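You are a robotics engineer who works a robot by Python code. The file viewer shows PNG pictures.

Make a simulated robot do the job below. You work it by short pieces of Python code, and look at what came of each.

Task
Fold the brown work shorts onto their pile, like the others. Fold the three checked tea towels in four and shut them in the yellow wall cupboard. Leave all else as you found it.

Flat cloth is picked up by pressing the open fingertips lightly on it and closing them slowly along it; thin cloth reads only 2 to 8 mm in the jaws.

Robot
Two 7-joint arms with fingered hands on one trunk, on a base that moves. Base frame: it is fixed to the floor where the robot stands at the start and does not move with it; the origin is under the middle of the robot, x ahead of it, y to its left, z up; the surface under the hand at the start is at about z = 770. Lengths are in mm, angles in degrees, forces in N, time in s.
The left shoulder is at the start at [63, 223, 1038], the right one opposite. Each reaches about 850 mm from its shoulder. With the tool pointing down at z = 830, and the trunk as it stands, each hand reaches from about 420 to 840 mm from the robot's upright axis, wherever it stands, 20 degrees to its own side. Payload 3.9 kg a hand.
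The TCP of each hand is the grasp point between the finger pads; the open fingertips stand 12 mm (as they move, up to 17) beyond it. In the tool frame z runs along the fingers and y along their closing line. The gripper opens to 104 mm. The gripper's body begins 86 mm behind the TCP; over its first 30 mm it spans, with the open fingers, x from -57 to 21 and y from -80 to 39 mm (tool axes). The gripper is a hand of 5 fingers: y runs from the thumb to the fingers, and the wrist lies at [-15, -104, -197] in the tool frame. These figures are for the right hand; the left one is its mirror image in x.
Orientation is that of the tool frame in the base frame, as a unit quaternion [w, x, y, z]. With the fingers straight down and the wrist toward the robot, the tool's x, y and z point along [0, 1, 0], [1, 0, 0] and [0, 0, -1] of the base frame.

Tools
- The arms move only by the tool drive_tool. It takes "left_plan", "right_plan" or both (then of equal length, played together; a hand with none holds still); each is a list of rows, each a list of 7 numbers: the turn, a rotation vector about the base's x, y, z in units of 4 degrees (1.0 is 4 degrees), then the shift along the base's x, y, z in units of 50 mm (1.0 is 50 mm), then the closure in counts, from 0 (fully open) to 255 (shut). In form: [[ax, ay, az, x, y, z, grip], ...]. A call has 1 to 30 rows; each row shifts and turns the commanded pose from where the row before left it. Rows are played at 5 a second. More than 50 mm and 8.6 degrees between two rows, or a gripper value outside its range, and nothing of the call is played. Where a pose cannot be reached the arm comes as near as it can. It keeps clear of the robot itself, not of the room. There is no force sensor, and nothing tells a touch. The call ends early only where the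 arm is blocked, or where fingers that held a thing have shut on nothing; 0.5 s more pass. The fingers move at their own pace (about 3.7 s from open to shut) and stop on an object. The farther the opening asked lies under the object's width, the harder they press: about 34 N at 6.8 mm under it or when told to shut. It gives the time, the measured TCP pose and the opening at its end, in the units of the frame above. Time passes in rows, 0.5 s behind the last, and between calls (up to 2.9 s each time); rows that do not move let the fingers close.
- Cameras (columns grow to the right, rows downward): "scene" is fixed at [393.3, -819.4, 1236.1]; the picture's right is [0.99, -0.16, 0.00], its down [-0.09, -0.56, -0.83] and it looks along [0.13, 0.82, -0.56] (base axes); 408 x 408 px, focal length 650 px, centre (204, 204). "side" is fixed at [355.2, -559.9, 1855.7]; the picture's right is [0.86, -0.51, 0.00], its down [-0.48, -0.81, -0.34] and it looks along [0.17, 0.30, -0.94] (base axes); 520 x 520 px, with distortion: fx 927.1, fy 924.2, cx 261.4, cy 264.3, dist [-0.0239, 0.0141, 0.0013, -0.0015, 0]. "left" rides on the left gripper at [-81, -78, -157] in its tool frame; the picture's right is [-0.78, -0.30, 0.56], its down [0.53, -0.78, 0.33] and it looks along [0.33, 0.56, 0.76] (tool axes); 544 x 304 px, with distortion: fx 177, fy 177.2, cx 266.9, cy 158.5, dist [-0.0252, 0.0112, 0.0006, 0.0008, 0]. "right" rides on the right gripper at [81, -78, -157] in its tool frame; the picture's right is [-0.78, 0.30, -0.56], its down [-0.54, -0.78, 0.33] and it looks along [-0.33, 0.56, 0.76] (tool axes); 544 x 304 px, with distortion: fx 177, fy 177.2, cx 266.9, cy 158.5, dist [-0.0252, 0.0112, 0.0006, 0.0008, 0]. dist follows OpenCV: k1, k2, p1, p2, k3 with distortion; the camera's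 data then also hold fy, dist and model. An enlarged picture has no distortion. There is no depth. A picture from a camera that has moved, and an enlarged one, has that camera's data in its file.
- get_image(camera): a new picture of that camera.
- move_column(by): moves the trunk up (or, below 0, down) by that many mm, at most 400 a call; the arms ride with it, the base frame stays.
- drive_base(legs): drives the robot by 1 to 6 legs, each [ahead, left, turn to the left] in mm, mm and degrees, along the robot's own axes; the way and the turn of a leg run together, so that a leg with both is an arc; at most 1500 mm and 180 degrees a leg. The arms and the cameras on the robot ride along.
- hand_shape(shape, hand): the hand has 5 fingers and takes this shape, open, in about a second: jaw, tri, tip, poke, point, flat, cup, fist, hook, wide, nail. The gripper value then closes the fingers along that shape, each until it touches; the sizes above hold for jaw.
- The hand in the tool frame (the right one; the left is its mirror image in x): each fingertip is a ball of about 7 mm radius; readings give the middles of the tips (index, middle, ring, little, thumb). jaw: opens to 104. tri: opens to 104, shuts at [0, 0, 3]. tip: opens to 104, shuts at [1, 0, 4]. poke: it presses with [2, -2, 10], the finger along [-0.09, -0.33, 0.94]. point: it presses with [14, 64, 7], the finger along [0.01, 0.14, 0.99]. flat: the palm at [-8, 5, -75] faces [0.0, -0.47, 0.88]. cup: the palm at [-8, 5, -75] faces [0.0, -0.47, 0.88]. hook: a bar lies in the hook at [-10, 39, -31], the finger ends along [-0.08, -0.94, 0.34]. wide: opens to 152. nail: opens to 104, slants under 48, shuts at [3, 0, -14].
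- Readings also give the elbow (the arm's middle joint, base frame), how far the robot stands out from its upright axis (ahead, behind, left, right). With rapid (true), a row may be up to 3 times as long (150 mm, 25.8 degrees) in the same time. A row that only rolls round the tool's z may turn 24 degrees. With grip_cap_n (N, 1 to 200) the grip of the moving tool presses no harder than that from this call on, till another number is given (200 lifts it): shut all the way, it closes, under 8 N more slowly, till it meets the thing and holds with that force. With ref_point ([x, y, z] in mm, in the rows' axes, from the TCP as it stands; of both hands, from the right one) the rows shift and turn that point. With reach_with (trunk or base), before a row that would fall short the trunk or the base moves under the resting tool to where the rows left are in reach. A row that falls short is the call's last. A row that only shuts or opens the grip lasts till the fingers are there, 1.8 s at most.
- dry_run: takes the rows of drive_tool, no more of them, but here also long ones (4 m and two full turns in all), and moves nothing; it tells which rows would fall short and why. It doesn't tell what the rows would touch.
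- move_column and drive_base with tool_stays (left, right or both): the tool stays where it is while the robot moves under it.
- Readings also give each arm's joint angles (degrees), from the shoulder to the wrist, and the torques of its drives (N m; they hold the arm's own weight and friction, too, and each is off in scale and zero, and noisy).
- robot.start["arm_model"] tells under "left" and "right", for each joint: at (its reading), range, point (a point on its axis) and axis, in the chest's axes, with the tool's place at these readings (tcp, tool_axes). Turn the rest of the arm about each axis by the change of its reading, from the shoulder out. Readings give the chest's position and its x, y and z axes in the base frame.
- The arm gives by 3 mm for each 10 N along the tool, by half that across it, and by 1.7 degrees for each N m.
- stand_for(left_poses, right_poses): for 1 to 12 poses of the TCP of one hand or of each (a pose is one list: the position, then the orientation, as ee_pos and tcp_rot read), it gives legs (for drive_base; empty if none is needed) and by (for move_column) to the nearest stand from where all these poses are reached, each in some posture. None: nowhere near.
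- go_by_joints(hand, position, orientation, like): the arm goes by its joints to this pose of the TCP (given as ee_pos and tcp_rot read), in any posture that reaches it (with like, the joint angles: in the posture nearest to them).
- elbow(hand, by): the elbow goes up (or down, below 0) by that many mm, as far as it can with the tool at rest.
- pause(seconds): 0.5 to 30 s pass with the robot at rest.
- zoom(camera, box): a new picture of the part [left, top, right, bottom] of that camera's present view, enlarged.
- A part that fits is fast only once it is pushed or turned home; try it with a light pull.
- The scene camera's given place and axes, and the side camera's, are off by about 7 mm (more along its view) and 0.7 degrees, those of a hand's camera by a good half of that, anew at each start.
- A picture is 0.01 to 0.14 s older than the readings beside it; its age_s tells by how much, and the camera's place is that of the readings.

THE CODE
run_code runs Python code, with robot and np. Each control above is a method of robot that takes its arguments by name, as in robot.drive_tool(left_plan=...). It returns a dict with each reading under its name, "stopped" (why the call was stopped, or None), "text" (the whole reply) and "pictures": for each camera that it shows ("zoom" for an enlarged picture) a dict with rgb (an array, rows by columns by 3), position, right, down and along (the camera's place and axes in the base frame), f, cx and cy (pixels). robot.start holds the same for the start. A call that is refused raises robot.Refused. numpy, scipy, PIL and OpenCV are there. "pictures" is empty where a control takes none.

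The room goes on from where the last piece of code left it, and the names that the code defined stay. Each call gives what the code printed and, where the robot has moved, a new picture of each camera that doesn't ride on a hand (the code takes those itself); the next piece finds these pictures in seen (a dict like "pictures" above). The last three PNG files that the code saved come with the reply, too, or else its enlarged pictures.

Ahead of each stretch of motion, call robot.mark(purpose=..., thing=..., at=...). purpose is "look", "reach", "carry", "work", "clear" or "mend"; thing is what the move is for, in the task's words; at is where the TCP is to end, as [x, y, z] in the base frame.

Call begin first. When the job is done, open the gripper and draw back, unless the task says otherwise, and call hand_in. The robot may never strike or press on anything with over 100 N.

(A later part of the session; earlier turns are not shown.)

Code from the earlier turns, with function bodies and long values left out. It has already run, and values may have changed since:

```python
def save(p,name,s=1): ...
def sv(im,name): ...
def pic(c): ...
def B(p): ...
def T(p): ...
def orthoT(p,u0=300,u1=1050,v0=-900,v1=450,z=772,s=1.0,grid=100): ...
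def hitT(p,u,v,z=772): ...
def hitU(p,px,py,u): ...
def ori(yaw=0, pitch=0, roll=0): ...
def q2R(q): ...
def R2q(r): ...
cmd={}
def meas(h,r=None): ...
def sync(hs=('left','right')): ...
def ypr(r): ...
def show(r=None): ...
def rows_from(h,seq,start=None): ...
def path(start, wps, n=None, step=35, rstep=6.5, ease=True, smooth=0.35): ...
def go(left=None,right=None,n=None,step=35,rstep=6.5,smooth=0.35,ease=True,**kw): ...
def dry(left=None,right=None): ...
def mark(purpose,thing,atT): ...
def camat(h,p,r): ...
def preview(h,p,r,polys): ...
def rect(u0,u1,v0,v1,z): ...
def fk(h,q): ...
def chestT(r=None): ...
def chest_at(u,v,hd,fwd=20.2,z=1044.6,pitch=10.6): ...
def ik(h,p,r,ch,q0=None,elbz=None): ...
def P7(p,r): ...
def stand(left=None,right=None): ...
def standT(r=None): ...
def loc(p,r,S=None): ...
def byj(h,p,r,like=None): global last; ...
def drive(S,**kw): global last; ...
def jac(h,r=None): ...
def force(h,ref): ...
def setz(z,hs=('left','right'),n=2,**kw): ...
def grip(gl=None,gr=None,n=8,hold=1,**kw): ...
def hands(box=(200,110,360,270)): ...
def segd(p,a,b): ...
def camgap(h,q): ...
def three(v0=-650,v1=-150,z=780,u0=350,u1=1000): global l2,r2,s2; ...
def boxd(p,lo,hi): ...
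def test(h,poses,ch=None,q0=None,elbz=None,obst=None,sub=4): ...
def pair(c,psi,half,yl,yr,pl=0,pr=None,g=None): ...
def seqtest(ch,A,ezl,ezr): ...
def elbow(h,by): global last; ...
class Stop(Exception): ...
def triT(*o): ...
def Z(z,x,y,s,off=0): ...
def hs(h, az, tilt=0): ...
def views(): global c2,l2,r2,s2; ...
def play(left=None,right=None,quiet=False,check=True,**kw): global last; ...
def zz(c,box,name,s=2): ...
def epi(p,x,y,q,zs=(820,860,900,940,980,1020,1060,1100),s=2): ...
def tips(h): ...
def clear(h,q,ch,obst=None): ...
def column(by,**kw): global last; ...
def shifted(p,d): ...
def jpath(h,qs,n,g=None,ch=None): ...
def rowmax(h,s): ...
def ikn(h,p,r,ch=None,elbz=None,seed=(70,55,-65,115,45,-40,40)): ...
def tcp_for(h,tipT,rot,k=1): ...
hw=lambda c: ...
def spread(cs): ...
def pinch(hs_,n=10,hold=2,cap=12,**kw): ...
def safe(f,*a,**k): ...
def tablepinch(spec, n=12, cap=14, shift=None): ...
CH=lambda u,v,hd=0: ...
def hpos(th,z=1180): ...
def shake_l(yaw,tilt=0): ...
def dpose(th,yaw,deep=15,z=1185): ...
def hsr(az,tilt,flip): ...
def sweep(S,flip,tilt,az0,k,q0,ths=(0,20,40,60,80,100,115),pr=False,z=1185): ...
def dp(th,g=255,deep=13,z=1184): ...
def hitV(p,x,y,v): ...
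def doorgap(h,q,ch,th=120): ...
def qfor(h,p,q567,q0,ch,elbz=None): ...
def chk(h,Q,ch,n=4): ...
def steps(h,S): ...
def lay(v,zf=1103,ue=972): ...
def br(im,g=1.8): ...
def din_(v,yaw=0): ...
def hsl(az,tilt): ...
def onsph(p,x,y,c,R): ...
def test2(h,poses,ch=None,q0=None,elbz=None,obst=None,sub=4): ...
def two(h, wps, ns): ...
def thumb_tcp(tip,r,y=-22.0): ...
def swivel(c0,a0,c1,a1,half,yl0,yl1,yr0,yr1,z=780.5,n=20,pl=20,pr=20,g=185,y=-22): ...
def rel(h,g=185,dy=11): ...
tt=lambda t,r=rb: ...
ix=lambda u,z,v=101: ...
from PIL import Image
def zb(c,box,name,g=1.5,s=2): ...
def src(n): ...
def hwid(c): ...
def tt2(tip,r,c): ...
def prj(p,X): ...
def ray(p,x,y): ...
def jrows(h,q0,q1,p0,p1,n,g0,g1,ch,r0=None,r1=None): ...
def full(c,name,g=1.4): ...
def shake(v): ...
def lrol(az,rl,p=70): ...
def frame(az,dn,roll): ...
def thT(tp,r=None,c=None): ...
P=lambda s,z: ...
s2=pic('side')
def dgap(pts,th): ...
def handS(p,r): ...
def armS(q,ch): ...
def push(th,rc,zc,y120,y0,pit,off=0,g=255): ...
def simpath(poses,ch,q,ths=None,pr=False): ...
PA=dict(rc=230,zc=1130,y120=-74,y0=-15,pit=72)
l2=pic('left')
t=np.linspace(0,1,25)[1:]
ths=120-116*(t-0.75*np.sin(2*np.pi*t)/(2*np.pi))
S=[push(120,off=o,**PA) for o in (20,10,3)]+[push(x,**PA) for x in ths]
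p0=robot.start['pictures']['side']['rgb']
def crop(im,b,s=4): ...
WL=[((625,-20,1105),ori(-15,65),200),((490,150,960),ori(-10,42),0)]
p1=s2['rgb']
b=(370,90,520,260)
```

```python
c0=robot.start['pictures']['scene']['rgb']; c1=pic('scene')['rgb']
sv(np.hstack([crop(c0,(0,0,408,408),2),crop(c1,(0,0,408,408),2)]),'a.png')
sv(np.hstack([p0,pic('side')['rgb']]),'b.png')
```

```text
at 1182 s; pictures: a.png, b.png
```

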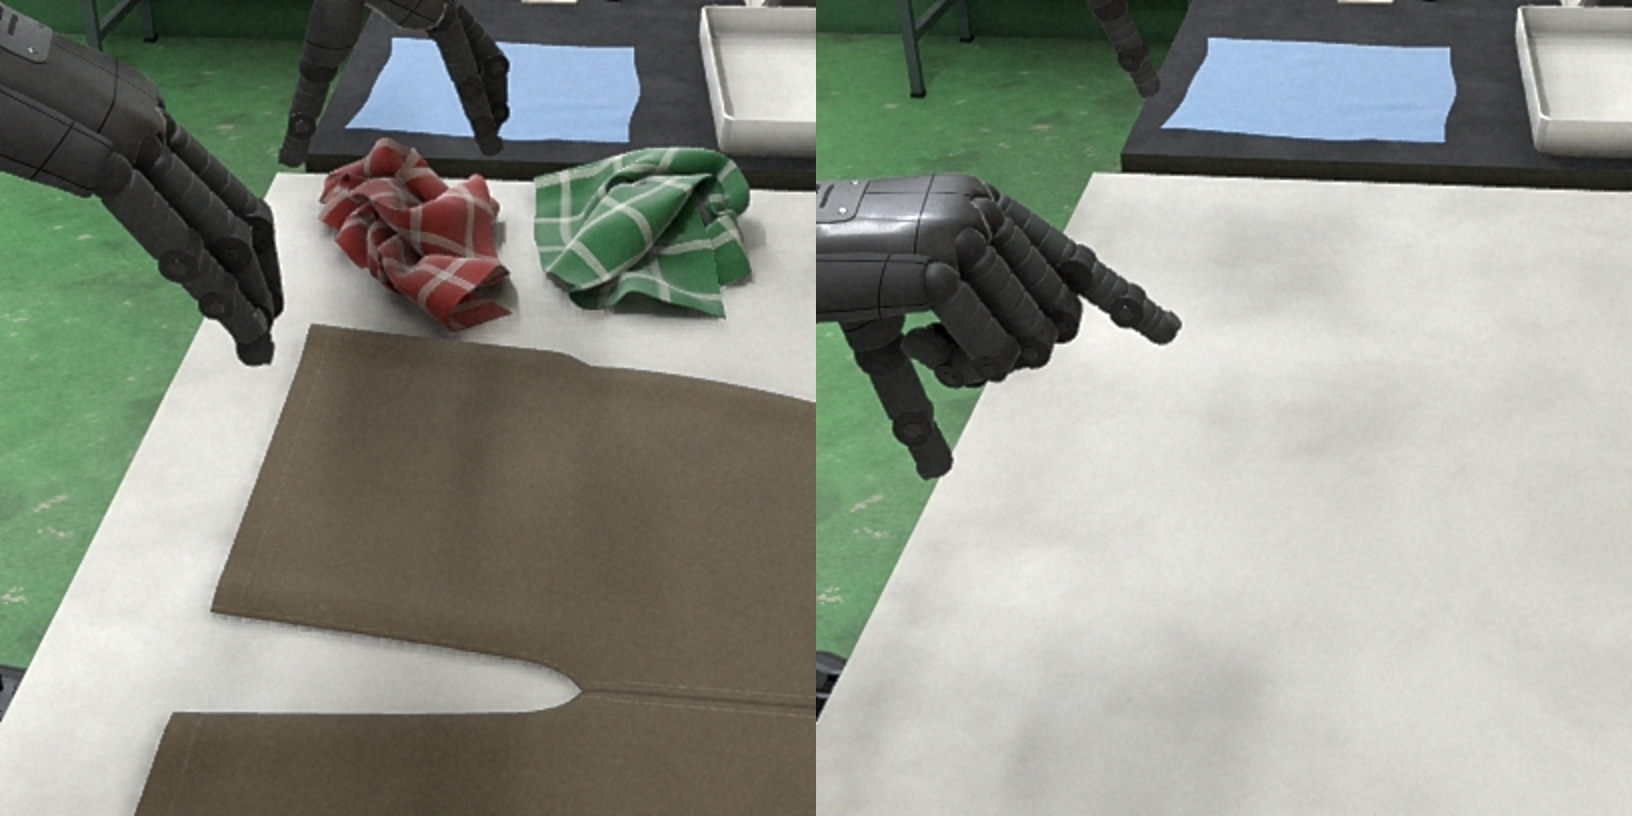

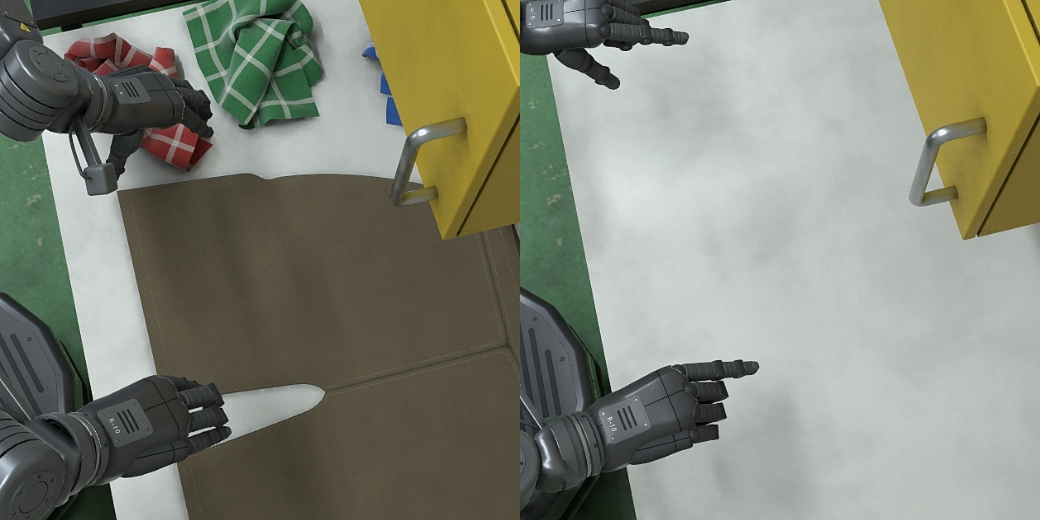

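Request:
hand_in()

```text
Handed in.
```

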